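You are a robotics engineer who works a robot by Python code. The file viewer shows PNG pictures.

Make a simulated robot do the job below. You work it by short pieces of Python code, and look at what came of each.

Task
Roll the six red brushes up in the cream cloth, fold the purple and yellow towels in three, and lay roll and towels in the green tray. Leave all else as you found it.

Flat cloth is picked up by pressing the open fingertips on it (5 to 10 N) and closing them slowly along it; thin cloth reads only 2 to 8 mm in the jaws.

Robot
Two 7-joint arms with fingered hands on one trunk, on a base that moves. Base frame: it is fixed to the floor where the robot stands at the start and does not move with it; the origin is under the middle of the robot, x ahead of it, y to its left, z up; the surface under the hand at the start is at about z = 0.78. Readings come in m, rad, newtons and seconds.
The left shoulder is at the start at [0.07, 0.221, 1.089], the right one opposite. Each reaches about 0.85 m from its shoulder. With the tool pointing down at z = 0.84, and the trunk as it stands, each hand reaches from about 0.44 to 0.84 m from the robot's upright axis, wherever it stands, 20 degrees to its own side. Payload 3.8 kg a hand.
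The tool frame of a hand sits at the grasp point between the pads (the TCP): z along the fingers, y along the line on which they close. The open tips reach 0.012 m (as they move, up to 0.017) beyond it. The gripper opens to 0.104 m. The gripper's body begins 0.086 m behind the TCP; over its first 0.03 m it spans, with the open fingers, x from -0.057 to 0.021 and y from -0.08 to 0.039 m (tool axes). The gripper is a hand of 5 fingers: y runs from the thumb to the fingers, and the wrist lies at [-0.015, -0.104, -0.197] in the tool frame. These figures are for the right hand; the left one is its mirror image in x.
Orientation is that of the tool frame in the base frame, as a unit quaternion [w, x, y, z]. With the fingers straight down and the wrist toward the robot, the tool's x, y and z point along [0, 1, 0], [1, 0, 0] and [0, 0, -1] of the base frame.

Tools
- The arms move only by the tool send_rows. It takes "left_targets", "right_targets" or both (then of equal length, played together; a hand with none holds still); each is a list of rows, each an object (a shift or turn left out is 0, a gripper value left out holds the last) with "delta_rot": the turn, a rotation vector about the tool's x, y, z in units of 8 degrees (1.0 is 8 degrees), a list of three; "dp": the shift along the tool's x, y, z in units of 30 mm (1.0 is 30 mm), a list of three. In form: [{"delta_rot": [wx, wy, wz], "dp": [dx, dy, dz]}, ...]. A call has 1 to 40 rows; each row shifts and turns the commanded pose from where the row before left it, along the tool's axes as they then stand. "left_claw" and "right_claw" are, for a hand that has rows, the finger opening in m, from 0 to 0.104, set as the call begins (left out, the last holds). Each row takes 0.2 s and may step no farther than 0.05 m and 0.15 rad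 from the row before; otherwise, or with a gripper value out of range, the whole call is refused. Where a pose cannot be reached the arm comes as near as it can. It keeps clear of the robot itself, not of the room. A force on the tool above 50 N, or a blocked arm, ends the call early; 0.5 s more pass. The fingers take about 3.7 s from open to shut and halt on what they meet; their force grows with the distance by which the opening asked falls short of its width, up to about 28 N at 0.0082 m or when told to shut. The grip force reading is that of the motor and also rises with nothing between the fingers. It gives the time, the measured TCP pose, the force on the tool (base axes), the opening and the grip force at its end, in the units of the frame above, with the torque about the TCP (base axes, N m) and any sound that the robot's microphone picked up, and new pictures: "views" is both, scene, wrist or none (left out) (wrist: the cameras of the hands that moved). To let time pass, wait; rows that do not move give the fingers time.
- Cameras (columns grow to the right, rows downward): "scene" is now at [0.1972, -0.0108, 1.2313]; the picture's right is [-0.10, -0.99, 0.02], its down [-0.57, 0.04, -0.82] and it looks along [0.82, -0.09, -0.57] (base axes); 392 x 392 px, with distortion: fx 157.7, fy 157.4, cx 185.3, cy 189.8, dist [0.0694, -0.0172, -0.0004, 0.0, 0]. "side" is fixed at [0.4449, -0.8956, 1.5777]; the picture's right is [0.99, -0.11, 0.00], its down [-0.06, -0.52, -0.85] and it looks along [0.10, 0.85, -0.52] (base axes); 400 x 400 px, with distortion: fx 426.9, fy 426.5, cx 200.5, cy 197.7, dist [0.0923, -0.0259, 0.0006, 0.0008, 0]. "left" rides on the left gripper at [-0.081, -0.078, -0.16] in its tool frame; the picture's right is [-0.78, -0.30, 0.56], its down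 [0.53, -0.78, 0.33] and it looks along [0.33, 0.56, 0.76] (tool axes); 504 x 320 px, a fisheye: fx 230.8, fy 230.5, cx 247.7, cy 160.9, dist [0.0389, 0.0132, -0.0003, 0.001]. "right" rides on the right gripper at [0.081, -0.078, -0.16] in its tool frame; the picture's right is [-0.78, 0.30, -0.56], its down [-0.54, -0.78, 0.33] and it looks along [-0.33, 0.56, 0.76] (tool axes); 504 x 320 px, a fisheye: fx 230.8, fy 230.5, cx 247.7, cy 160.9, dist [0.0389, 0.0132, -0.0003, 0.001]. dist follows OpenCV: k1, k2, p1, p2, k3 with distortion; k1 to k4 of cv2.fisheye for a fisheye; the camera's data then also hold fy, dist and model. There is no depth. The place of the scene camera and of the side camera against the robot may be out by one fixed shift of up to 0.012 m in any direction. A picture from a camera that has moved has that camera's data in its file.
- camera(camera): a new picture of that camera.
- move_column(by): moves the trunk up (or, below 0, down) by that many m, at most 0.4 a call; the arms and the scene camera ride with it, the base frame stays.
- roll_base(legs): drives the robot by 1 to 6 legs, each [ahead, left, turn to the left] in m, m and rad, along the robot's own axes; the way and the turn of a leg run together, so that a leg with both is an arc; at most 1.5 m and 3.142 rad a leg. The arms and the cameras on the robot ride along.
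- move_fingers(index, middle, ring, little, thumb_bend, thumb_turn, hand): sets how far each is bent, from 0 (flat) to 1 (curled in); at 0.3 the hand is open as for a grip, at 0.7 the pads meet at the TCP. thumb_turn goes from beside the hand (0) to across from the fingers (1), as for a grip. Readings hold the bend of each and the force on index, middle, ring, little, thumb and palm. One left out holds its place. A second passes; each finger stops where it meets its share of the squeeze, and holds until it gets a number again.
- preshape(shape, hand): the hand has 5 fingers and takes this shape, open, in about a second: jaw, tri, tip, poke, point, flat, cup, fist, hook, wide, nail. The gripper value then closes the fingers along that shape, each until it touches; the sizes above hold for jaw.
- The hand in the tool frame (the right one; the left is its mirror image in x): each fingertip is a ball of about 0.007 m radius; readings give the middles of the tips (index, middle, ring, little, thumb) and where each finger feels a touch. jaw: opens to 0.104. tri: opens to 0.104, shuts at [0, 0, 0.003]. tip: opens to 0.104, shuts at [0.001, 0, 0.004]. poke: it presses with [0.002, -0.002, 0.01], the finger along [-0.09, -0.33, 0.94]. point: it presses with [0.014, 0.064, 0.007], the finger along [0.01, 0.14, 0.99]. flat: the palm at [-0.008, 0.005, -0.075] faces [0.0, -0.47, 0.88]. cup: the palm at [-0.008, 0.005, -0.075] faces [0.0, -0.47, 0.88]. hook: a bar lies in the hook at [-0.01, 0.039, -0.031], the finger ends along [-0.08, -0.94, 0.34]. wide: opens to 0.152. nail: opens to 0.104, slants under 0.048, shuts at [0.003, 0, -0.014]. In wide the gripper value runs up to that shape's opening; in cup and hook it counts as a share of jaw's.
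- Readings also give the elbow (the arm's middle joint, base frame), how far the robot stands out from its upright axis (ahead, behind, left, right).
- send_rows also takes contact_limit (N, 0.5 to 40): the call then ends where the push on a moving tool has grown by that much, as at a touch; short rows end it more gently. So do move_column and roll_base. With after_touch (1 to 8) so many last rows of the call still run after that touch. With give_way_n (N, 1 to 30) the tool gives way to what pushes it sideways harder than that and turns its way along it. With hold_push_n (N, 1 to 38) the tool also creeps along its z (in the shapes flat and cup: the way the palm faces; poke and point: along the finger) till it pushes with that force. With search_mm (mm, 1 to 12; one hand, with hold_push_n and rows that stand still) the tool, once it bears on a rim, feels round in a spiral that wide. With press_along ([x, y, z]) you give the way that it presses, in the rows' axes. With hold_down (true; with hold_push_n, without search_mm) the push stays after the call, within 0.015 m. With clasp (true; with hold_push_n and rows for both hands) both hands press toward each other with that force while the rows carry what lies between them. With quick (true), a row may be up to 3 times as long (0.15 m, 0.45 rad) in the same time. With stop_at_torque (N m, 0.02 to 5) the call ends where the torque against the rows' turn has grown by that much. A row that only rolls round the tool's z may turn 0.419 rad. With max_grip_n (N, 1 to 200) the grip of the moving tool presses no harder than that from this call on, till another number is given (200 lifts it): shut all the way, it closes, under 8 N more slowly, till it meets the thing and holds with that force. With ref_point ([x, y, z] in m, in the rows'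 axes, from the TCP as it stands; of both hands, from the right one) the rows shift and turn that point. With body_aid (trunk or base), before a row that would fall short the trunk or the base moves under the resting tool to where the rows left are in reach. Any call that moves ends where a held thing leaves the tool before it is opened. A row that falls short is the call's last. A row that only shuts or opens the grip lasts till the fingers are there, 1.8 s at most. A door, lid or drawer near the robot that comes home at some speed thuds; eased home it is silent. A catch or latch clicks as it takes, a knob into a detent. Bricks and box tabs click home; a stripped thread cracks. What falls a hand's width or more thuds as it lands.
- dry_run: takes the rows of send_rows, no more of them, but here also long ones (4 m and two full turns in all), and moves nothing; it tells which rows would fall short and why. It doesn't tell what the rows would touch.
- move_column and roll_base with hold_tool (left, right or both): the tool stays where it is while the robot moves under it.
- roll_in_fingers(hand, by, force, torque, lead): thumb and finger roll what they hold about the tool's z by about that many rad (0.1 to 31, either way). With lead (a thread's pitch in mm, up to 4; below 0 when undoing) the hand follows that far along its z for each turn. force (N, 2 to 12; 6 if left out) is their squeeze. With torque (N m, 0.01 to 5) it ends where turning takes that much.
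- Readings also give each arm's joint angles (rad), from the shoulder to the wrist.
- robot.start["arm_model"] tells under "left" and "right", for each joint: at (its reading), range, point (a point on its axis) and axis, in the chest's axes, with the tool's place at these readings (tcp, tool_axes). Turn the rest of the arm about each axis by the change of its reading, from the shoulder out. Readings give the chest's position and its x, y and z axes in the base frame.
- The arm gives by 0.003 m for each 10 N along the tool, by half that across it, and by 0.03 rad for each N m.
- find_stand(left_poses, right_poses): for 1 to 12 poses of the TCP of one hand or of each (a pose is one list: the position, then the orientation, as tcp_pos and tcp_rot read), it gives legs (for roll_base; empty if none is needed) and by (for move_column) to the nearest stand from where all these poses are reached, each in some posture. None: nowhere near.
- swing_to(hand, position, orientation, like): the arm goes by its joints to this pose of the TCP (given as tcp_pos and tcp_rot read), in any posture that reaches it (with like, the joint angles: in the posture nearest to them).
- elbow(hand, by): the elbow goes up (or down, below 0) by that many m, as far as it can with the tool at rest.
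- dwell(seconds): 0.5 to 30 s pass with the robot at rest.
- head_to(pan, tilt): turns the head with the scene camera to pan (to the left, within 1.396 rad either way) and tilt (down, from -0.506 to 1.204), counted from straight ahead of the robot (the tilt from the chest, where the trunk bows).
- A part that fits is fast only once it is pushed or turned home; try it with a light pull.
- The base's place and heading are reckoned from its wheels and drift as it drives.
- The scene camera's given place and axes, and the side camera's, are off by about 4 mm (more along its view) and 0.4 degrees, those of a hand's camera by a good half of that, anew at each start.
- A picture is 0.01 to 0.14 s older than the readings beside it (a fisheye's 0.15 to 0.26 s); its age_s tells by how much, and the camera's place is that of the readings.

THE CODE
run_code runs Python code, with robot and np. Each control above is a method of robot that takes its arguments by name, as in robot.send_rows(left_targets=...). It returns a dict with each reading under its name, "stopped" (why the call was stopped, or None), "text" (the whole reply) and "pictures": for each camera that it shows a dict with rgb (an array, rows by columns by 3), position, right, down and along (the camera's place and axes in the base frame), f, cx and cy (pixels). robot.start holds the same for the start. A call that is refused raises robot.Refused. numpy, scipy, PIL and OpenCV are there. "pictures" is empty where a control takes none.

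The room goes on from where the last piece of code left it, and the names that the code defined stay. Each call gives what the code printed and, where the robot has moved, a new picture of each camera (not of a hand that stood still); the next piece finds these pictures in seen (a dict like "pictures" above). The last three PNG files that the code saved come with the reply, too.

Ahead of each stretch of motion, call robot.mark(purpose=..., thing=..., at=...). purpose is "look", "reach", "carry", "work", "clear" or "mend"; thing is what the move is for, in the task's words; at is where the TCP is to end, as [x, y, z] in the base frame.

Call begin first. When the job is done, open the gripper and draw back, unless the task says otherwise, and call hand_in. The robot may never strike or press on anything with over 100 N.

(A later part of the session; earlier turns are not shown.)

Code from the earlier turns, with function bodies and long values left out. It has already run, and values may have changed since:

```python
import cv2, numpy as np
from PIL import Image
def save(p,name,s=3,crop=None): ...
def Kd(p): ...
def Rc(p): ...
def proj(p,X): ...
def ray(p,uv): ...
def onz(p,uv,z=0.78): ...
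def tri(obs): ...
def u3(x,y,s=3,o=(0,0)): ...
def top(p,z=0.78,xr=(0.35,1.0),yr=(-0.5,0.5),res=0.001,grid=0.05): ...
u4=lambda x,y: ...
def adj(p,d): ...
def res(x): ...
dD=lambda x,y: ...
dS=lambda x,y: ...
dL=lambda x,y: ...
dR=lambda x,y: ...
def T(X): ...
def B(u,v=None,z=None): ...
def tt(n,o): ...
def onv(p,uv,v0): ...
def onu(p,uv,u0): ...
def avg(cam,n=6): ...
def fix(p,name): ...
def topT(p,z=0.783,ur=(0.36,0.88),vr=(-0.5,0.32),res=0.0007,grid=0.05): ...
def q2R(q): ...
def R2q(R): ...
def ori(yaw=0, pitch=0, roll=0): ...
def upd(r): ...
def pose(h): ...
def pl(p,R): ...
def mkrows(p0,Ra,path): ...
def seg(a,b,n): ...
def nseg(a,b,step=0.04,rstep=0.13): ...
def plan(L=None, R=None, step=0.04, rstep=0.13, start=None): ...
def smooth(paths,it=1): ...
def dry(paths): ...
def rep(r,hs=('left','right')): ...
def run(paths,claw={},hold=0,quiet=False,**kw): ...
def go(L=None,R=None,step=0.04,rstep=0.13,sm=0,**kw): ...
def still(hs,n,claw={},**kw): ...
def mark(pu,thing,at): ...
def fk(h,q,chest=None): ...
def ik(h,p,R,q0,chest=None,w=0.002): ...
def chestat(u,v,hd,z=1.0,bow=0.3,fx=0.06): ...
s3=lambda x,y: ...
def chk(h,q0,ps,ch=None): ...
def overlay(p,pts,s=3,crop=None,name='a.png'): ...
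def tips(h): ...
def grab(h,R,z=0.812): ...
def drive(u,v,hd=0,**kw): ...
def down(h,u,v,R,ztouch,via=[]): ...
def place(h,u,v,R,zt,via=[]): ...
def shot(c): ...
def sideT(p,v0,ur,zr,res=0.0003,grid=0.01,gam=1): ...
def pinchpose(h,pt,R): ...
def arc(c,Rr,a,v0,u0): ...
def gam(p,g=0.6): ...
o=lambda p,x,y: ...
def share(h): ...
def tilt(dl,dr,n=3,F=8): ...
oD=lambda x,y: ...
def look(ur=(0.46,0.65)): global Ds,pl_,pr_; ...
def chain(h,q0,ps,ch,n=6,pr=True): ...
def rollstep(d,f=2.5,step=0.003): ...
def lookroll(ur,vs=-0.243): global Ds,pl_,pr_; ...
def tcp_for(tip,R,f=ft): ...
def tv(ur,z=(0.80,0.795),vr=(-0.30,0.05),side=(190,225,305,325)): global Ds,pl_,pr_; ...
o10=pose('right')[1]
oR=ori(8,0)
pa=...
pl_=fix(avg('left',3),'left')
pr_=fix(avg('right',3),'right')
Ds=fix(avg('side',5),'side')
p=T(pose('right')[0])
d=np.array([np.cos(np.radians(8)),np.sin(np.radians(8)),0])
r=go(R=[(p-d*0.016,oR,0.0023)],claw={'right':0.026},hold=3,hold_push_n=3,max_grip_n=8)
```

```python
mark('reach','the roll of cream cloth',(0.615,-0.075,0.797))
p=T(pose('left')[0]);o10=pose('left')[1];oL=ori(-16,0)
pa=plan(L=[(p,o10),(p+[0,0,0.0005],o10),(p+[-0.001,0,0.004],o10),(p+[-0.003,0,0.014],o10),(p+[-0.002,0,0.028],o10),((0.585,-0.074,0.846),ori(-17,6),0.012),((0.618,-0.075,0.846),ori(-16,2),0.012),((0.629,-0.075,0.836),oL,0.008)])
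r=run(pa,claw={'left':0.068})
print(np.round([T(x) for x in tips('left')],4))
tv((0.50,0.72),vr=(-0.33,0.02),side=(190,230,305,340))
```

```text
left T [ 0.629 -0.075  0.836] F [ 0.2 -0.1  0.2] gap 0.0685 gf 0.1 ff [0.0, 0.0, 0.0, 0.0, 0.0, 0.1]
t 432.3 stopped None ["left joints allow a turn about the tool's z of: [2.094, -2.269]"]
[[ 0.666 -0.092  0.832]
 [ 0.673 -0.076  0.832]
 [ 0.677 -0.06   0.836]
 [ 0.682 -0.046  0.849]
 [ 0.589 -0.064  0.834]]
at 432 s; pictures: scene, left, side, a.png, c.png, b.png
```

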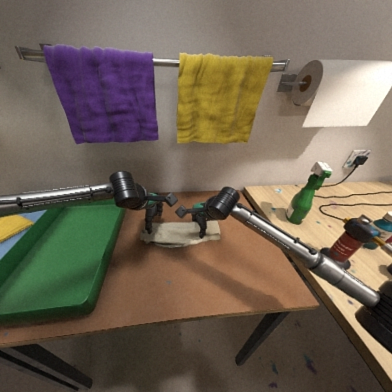

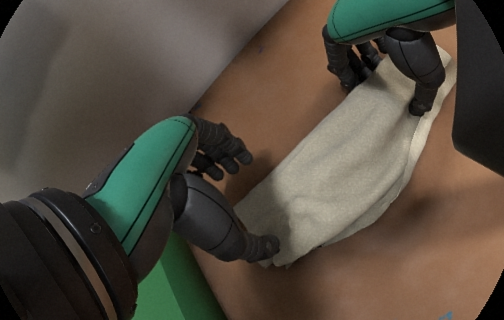

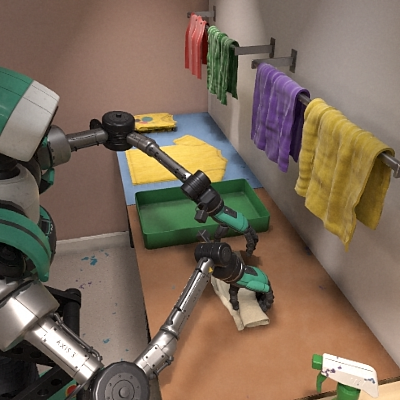

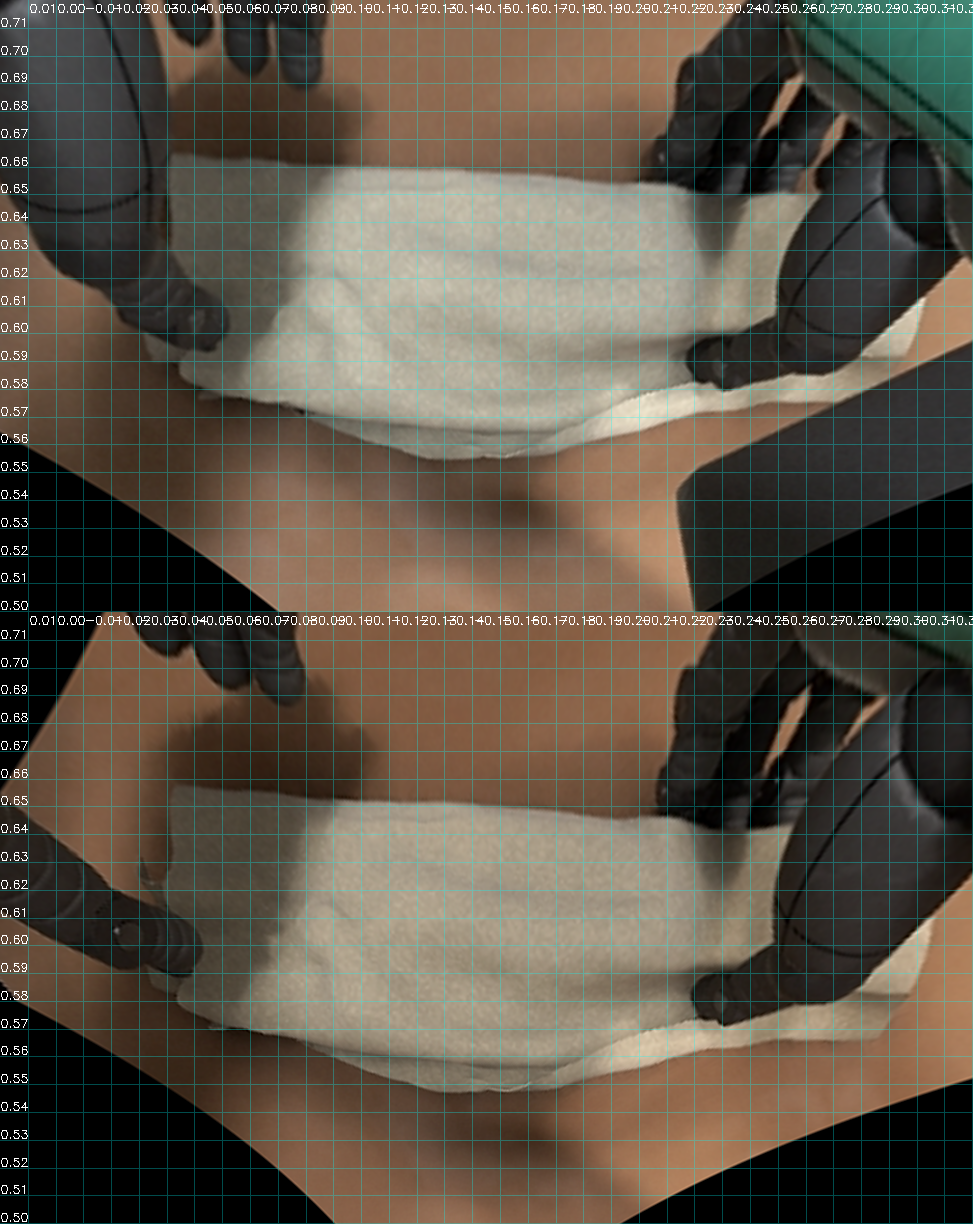

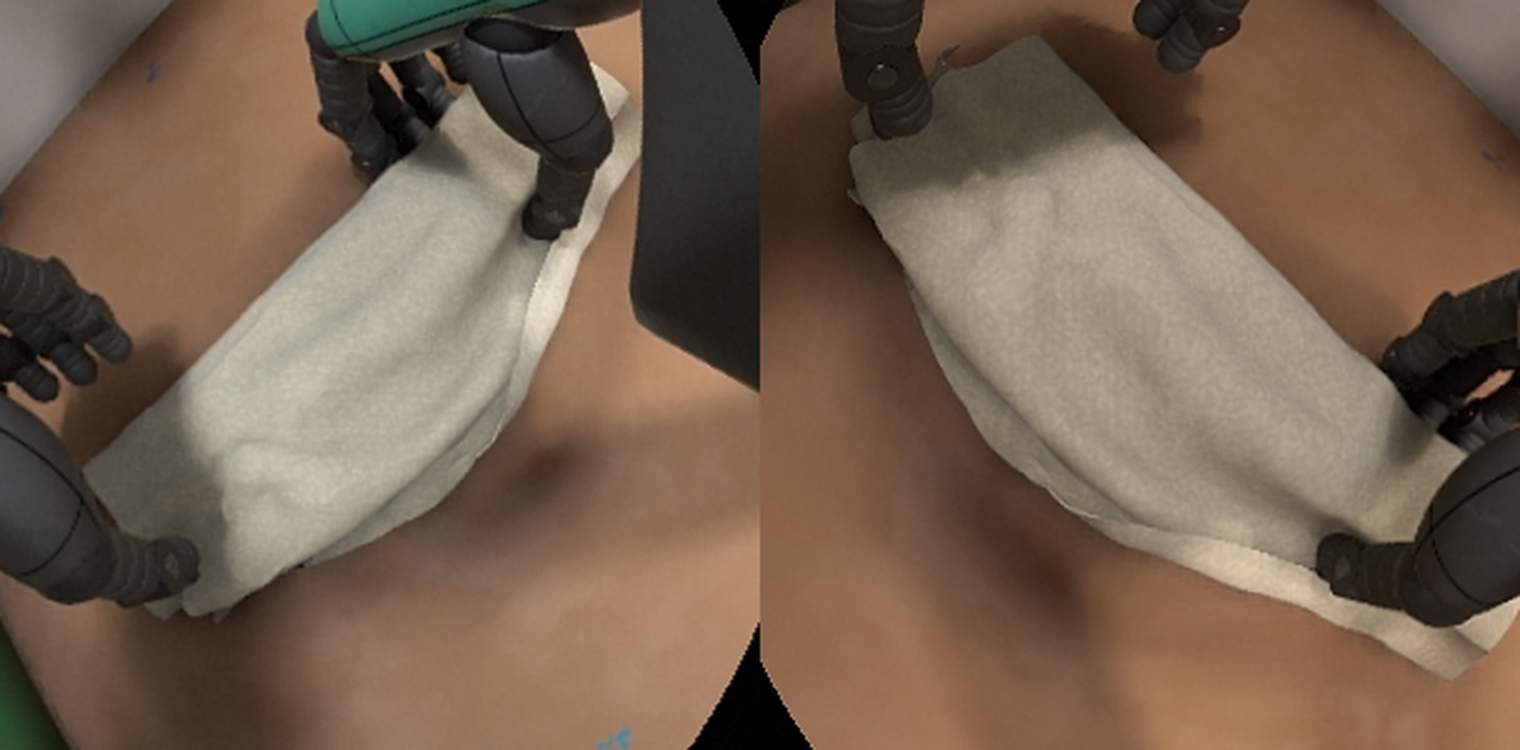

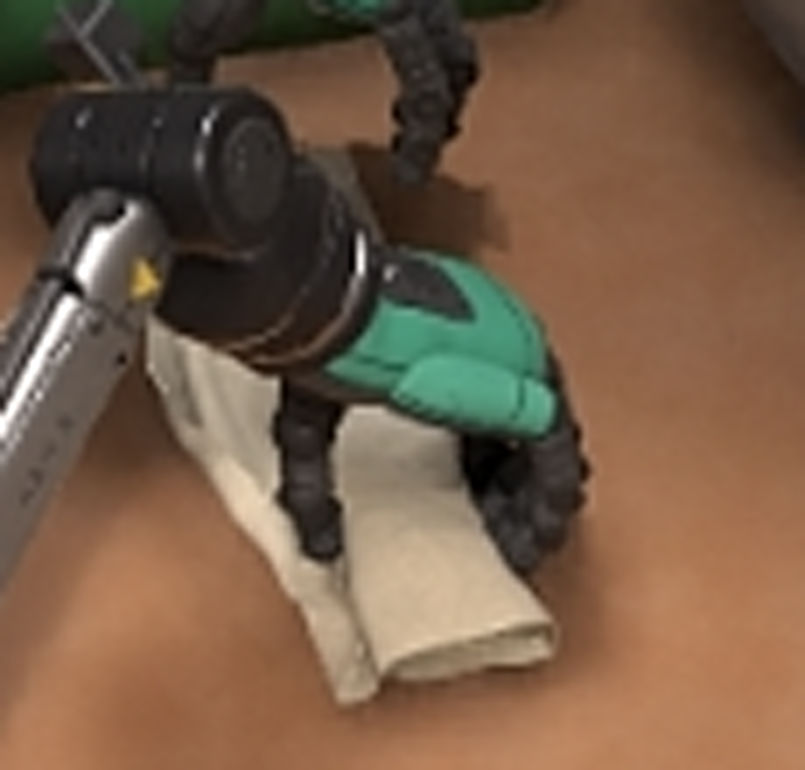

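```python
oL=ori(-20,0)
mark('reach','the roll of cream cloth',(0.616,-0.082,0.797))
r=go(L=[((0.630,-0.082,0.820),oL,0.012),((0.630,-0.082,0.803),oL,0.009)],quiet=True)
r=go(L=[((0.630,-0.082,0.793),oL,0.003)],contact_limit=2.5)
print(np.round([T(x) for x in tips('left')],4))
p=T(pose('left')[0]);q=T(pose('right')[0])
r=go(L=[(p-[0.014,0,0],oL,0.002)],R=[(q-[0.001,0,0],oR)],claw={'left':0.024,'right':0.024},hold=4,hold_push_n=2,max_grip_n=11)
for h in ('left','right'): print(np.round([T(x) for x in tips(h)],4))
tv((0.50,0.72),vr=(-0.33,0.02),side=(190,230,305,340))
```

```text
left T [ 0.63  -0.082  0.801] F [-0.7  0.1  0.2] gap 0.0699 gf 0.1 ff [0.0, 0.0, 0.0, 0.0, 0.0, 0.1]
t 434.8 stopped stopped in row 3 (left hand): the force on the tool changed by as much as was asked; the commanded pose now lies on the row's line, as far along as the tool got ["left joints allow a turn about the tool's z of: [1.92, -2.094]", "stopped in row 3 (left hand): the force on the tool changed by as much as was asked; the commanded pose now lies on the row's line, as far along as the tool got"]
[[ 0.665 -0.102  0.797]
 [ 0.672 -0.086  0.797]
 [ 0.678 -0.071  0.801]
 [ 0.685 -0.057  0.814]
 [ 0.591 -0.069  0.797]]
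left T [ 0.617 -0.082  0.799] F [2.2 0.4 1.4] gap 0.0522 gf 10.6 ff [1.7, 0.3, 0.0, 0.0, 5.8, 0.0]
right T [ 0.617 -0.231  0.793] F [-1.3 -1.   2.9] gap 0.0386 gf 11.4 ff [3.6, 0.6, 0.0, 0.0, 1.2, 0.1]
t 437.5 stopped None ["left joints allow a turn about the tool's z of: [2.094, -2.269]", "right joints allow a turn about the tool's z of: [2.793, -2.618]"]
[[ 0.649 -0.099  0.794]
 [ 0.65  -0.082  0.795]
 [ 0.649 -0.065  0.799]
 [ 0.657 -0.05   0.811]
 [ 0.581 -0.072  0.796]]
[[ 0.642 -0.222  0.788]
 [ 0.641 -0.24   0.789]
 [ 0.64  -0.256  0.793]
 [ 0.643 -0.271  0.805]
 [ 0.584 -0.235  0.79 ]]
at 438 s; pictures: scene, left, side, a.png, c.png, b.png
```

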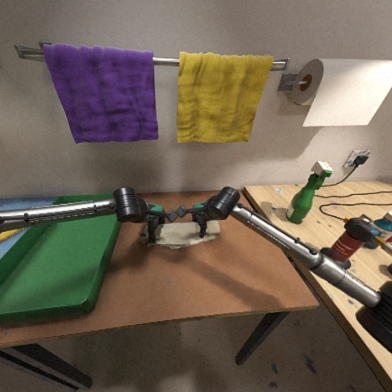

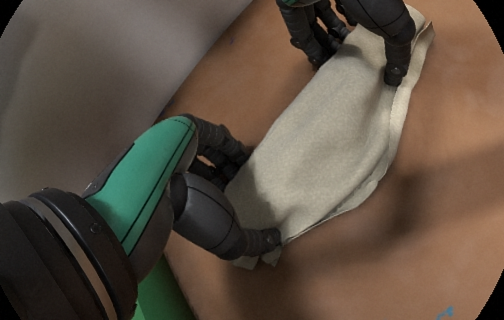

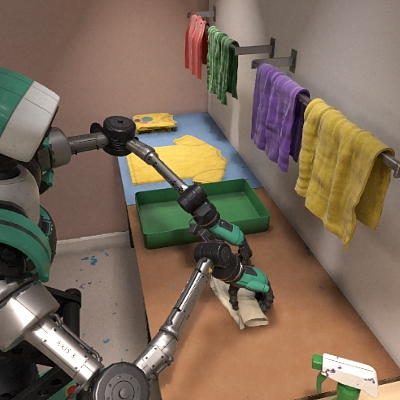

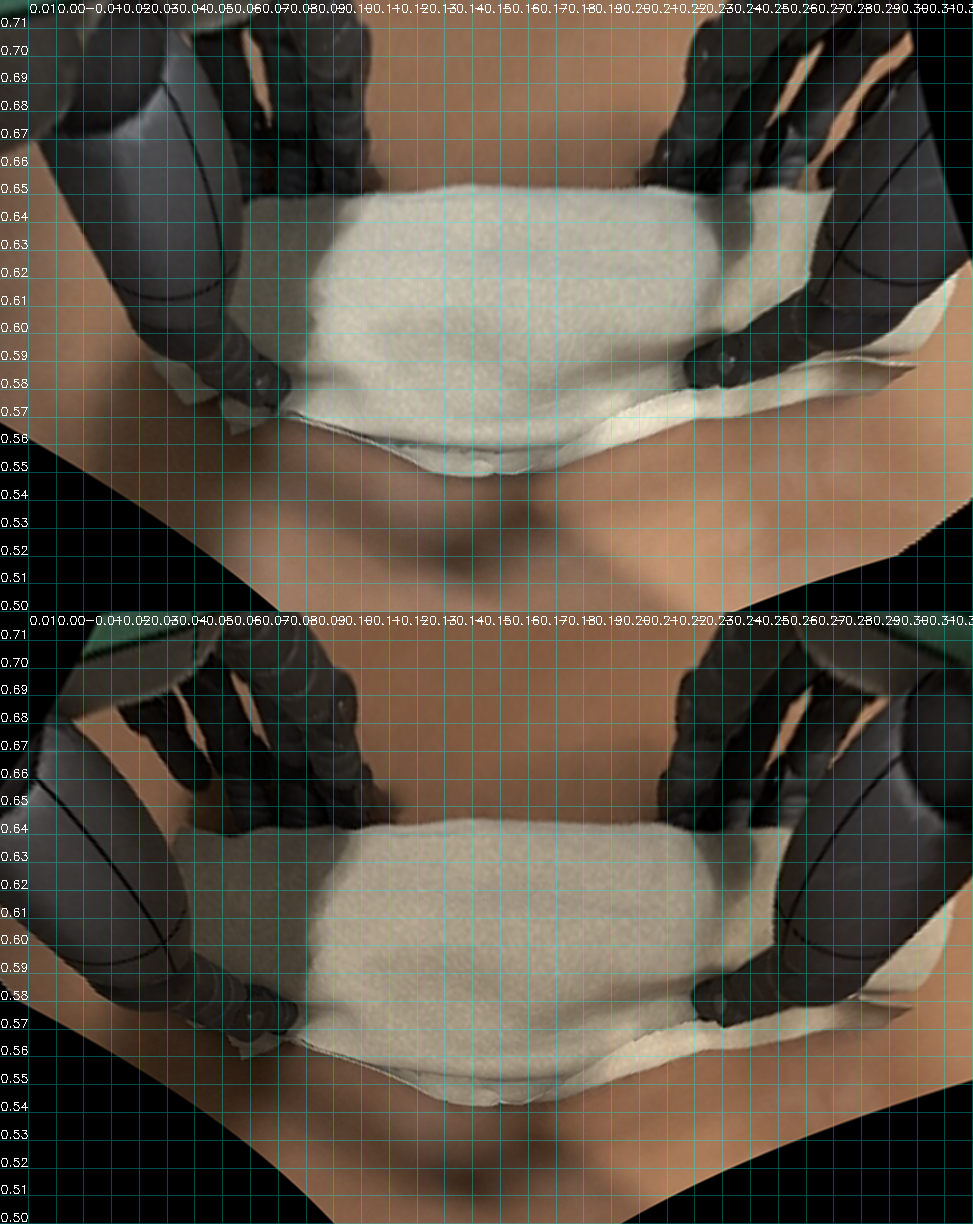

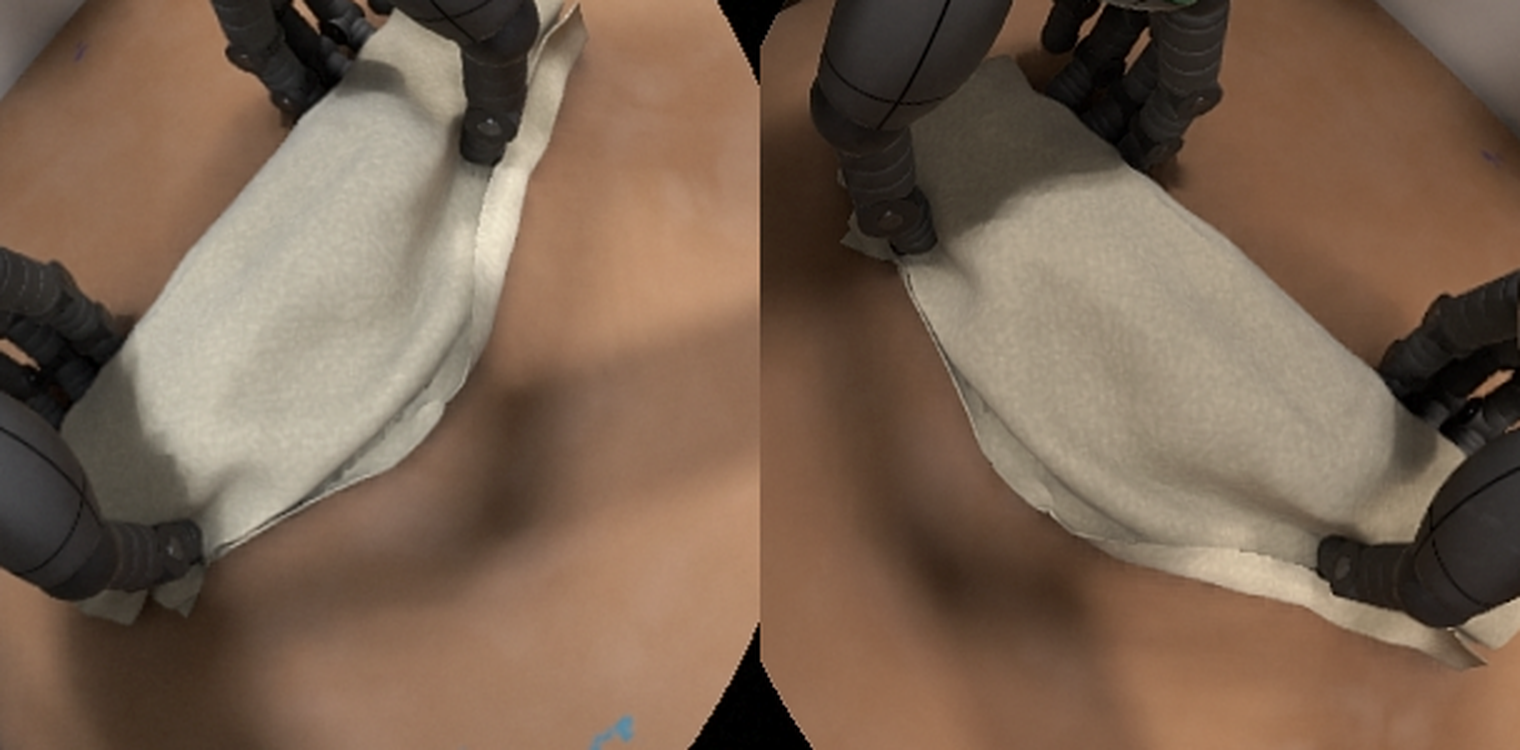

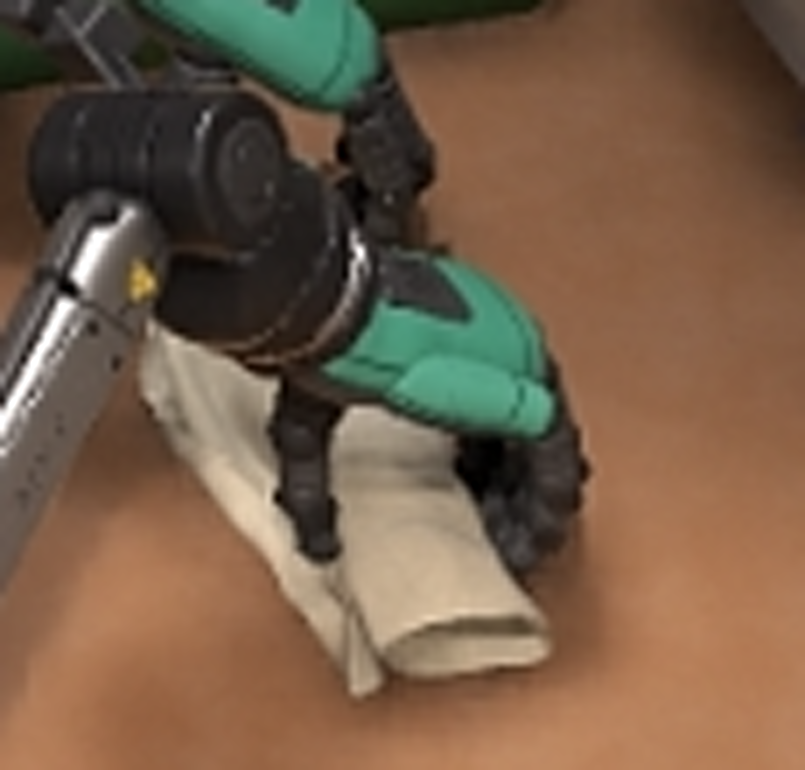

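```python
mark('carry','the roll of cream cloth',(0.735,-0.157,0.797))
p=T(pose('left')[0]);q=T(pose('right')[0])
def both(ds,**kw): return go(L=[(p+np.array(d[0]),oL,d[1]) for d in ds],R=[(q+np.array(d[0]),oR,d[1]) for d in ds],**kw)
r=both([((0,0,0.006),0.002),((0.002,0,0.018),0.004),((0.02,0,0.04),0.008)],claw={'left':0.016,'right':0.016},max_grip_n=11)
for h in ('left','right'): print(np.round([T(x) for x in tips(h)],4))
tv((0.52,0.74),z=(0.835,0.83),vr=(-0.33,0.02),side=(190,230,305,340))
```

```text
left T [ 0.636 -0.082  0.838] F [ 1.9  1.5 -0.3] gap 0.0508 gf 11.3 ff [1.5, 1.6, 0.0, 0.0, 6.6, 0.0]
right T [ 0.636 -0.232  0.832] F [-1.6 -1.8 -0.9] gap 0.0368 gf 10.9 ff [2.8, 2.1, 0.2, 0.1, 1.5, 0.0]
t 440.5 stopped None ["left joints allow a turn about the tool's z of: [1.92, -2.094]", "right joints allow a turn about the tool's z of: [1.047, -2.269]"]
[[ 0.668 -0.098  0.834]
 [ 0.668 -0.082  0.834]
 [ 0.668 -0.065  0.838]
 [ 0.677 -0.051  0.85 ]
 [ 0.602 -0.073  0.835]]
[[ 0.659 -0.222  0.827]
 [ 0.659 -0.239  0.829]
 [ 0.661 -0.257  0.831]
 [ 0.661 -0.272  0.844]
 [ 0.602 -0.236  0.829]]
at 441 s; pictures: scene, right, left, side, a.png, c.png, b.png
```

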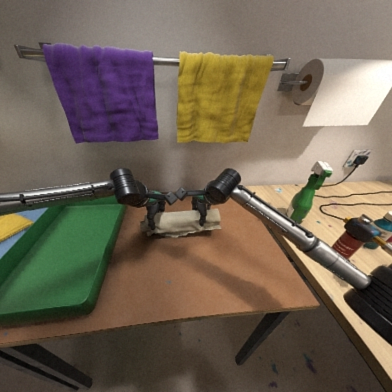

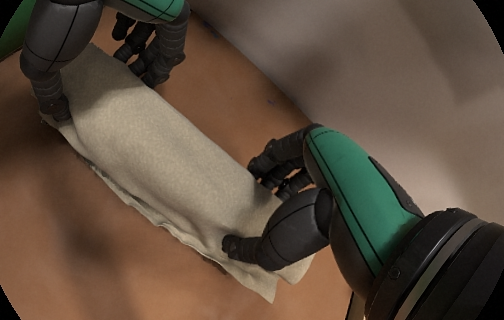

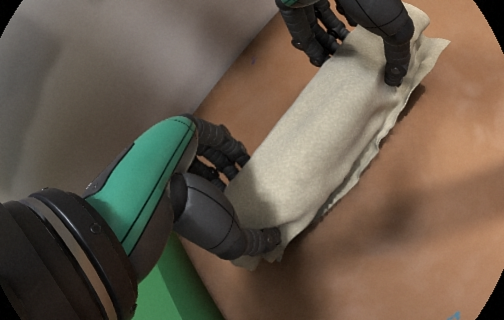

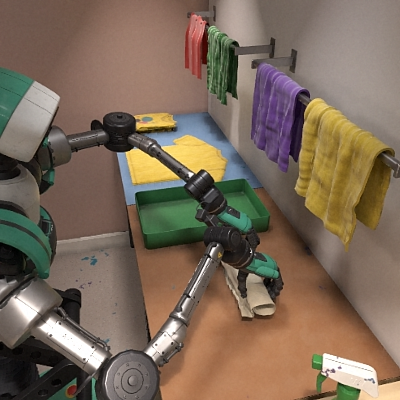

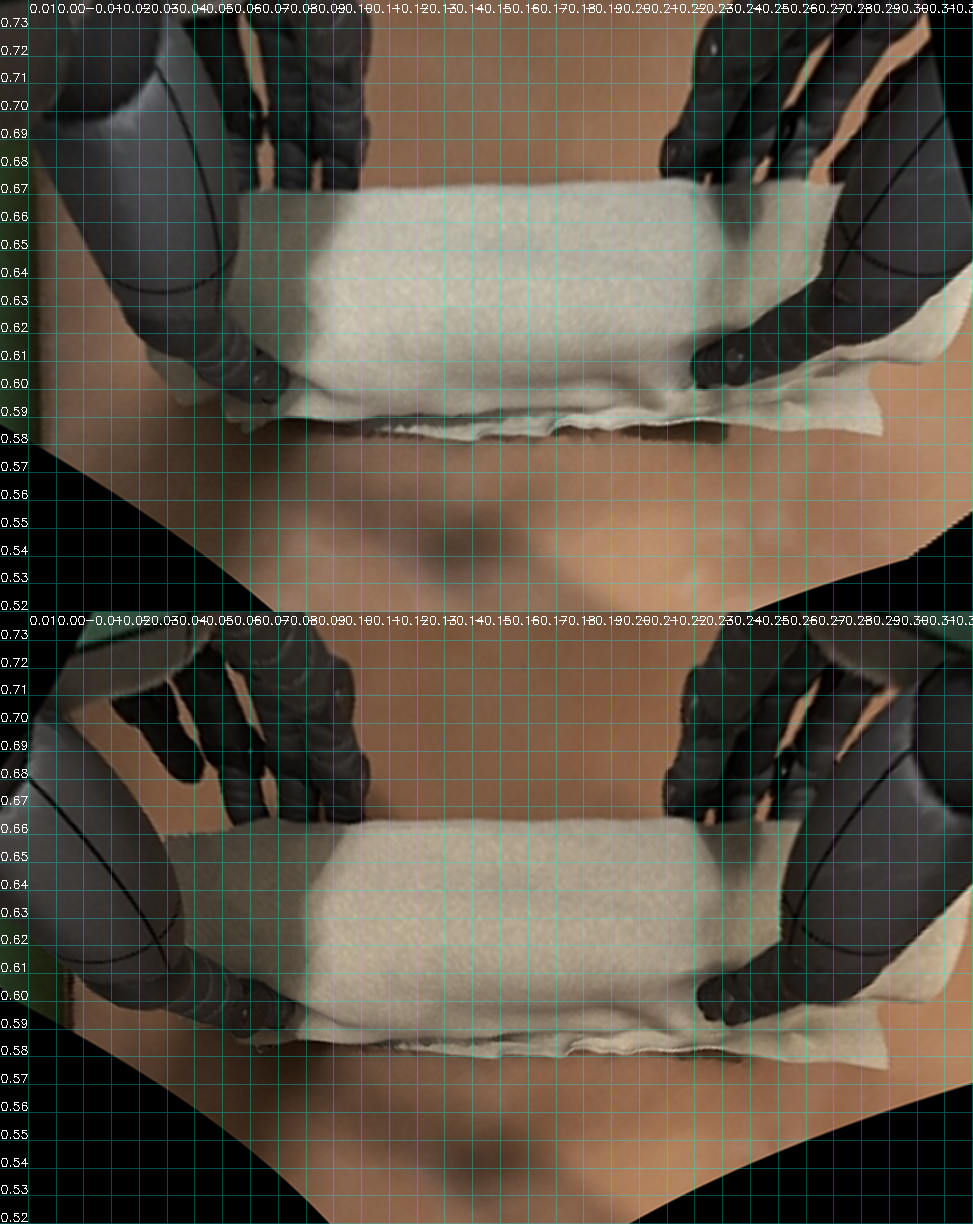

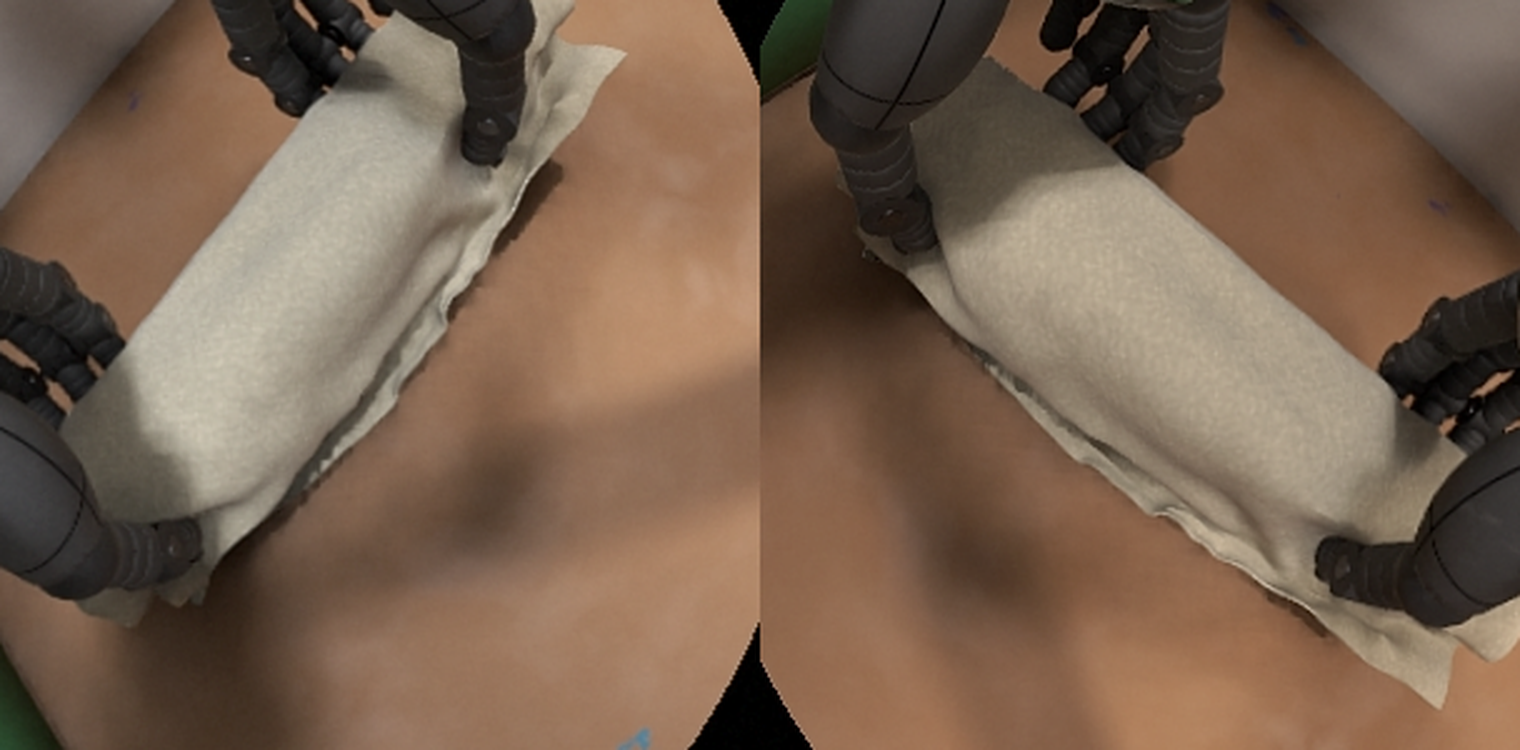

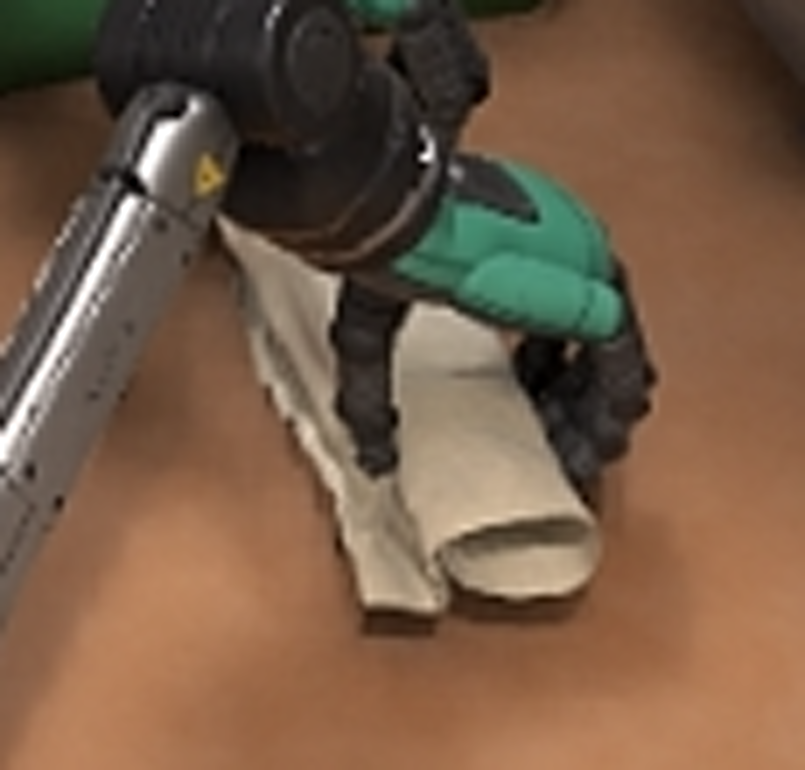

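```python
p0=p.copy();q0=q.copy()
def PP(u,dz): return np.array([u,p0[1],p0[2]+dz]),np.array([u,q0[1],q0[2]+dz])
way=[(0.70,0.046,0.022),(0.775,0.044,0.022),(0.783,0.034,0.01),(0.778,0.025,0.007),(0.760,0.016,0.006),(0.742,0.009,0.006),(0.728,0.005,0.005)]
pa=plan(L=[(PP(u,d)[0],oL,s) for u,d,s in way],R=[(PP(u,d)[1],oR,s) for u,d,s in way])
print(len(pa['left']));print(dry(pa))
```

```text
22
every row is in reach
left fingertips at the last pose, as now bent (base frame): [[0.766, -0.002, 0.8], [0.764, 0.015, 0.8], [0.762, 0.031, 0.804], [0.769, 0.046, 0.816], [0.697, 0.016, 0.801]]
right fingertips at the last pose, as now bent (base frame): [[0.773, -0.125, 0.794], [0.775, -0.142, 0.795], [0.778, -0.158, 0.798], [0.782, -0.173, 0.81], [0.72, -0.145, 0.795]]
at 441 s; pictures: scene, side
```

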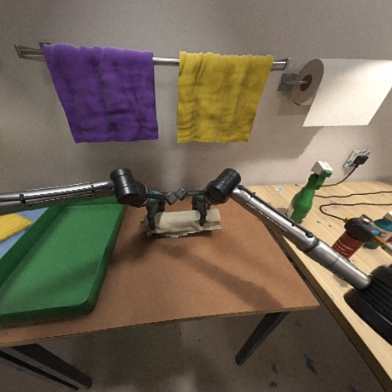

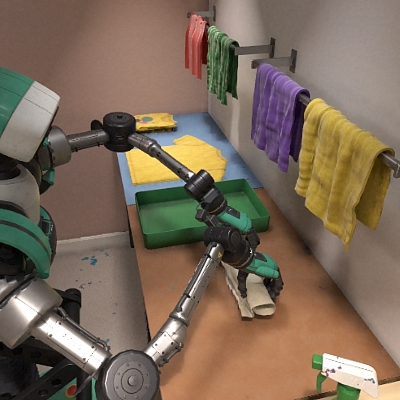

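```python
pa=plan(L=[(PP(u,d)[0],oL,s) for u,d,s in way[:-1]],R=[(PP(u,d)[1],oR,s) for u,d,s in way[:-1]])
r=run(pa)
tv((0.64,0.84),z=(0.80,0.795),vr=(-0.33,0.02),side=(230,230,345,340))
```

```text
left T [ 0.743 -0.082  0.807] F [ 1.7  2.4 -0.3] gap 0.0508 gf 11.2 ff [2.2, 2.7, 0.1, 0.0, 7.2, 0.0]
right T [ 0.743 -0.231  0.802] F [-1.5 -2.9 -0.9] gap 0.0345 gf 10.9 ff [2.6, 3.1, 0.2, 0.0, 2.3, 0.0]
t 445.2 stopped None ["left joints allow a turn about the tool's z of: [0.698, -1.222]", "right joints allow a turn about the tool's z of: [1.222, -1.047]"]
at 447 s; pictures: scene, right, left, side, a.png, c.png, b.png
```

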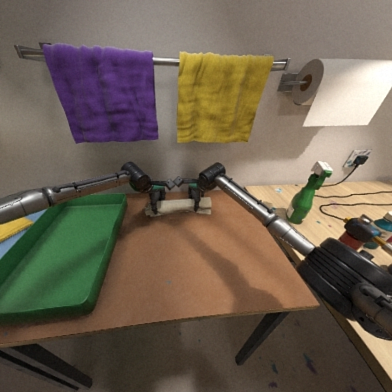

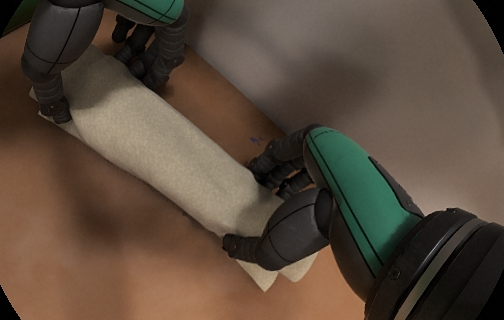

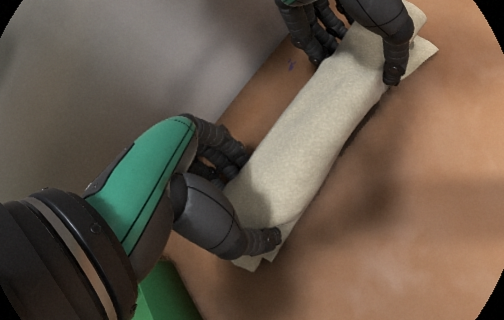

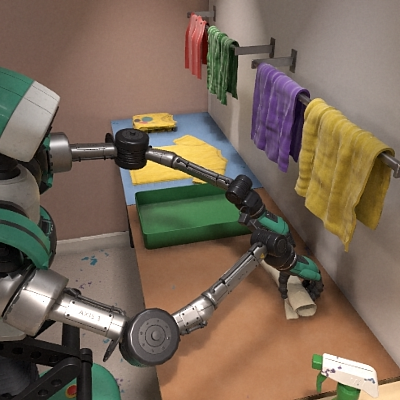

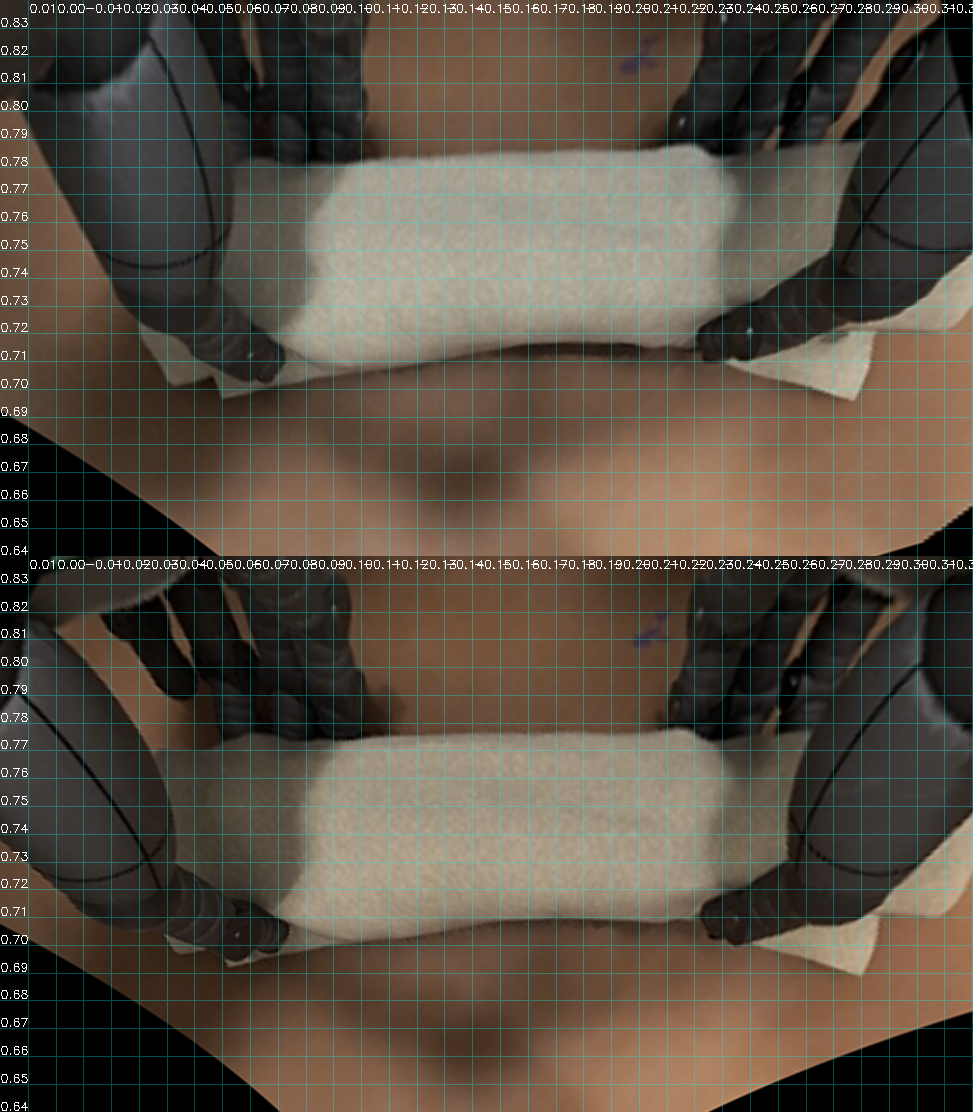

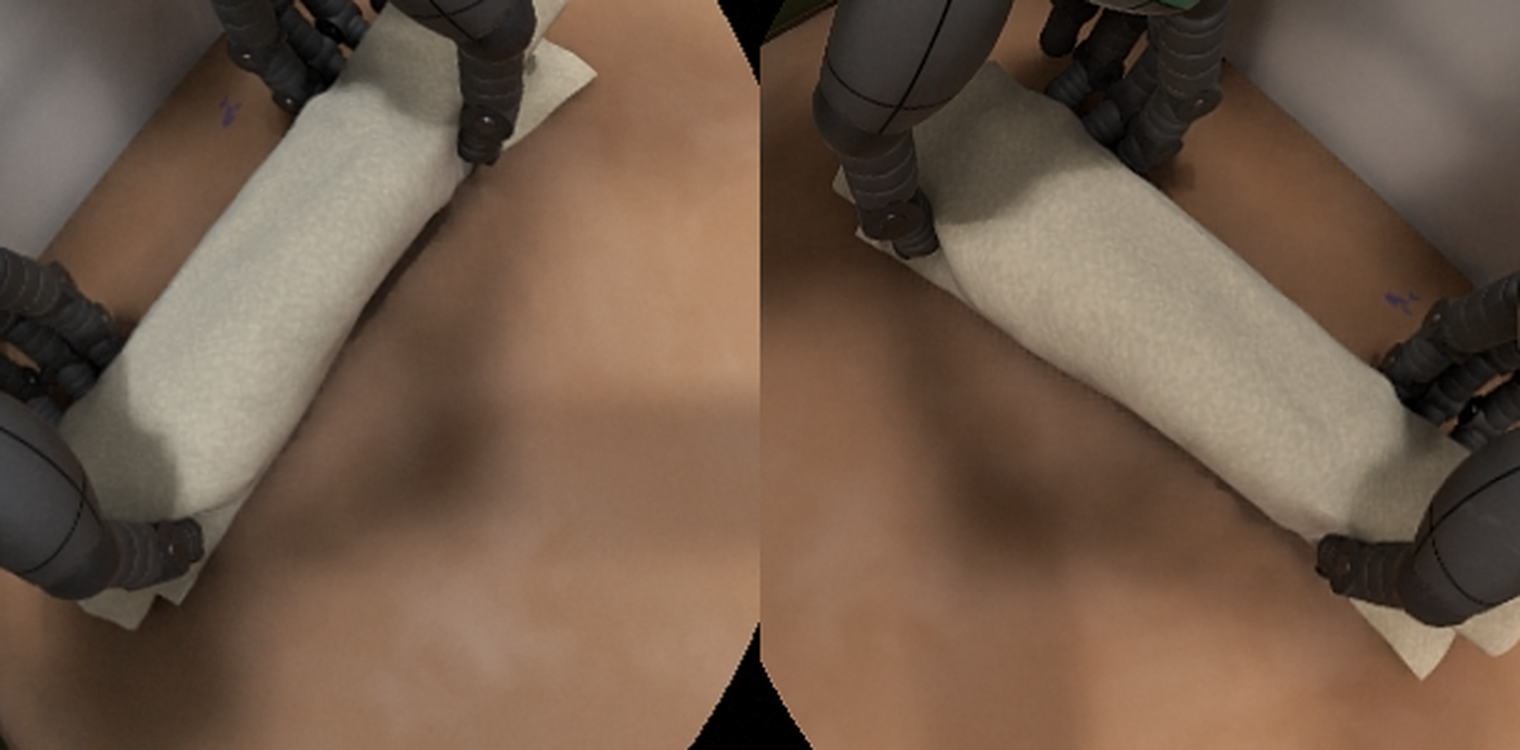

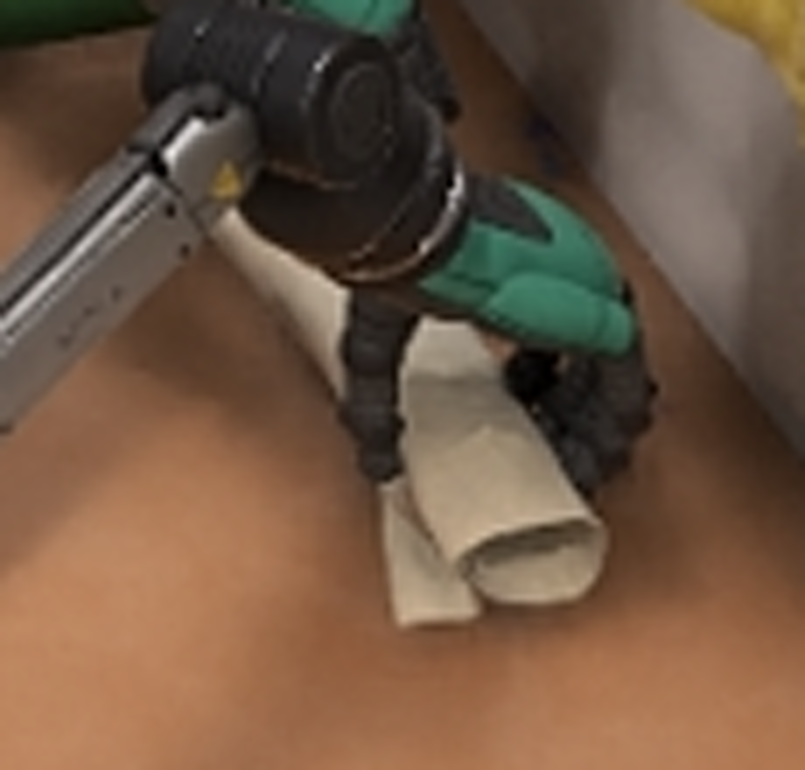

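```python
w2=[(0.730,0.006,0.005),(0.721,0.003,0.004)]
r=go(L=[(PP(u,d)[0],oL,s) for u,d,s in w2],R=[(PP(u,d)[1],oR,s) for u,d,s in w2])
tv((0.62,0.82),z=(0.80,0.795),vr=(-0.33,0.02),side=(230,230,345,340))
```

```text
left T [ 0.721 -0.08   0.801] F [1.2 0.2 0.7] gap 0.0508 gf 10.6 ff [2.8, 3.2, 0.2, 0.1, 7.2, 0.1]
right T [ 0.72  -0.231  0.797] F [-0.8 -0.7 -0.1] gap 0.0347 gf 11.0 ff [2.7, 2.4, 0.1, 0.0, 3.7, 0.0]
t 451.2 stopped None ["left joints allow a turn about the tool's z of: [0.873, -1.396]", "right joints allow a turn about the tool's z of: [1.396, -1.222]"]
at 453 s; pictures: scene, right, left, side, a.png, c.png, b.png
```

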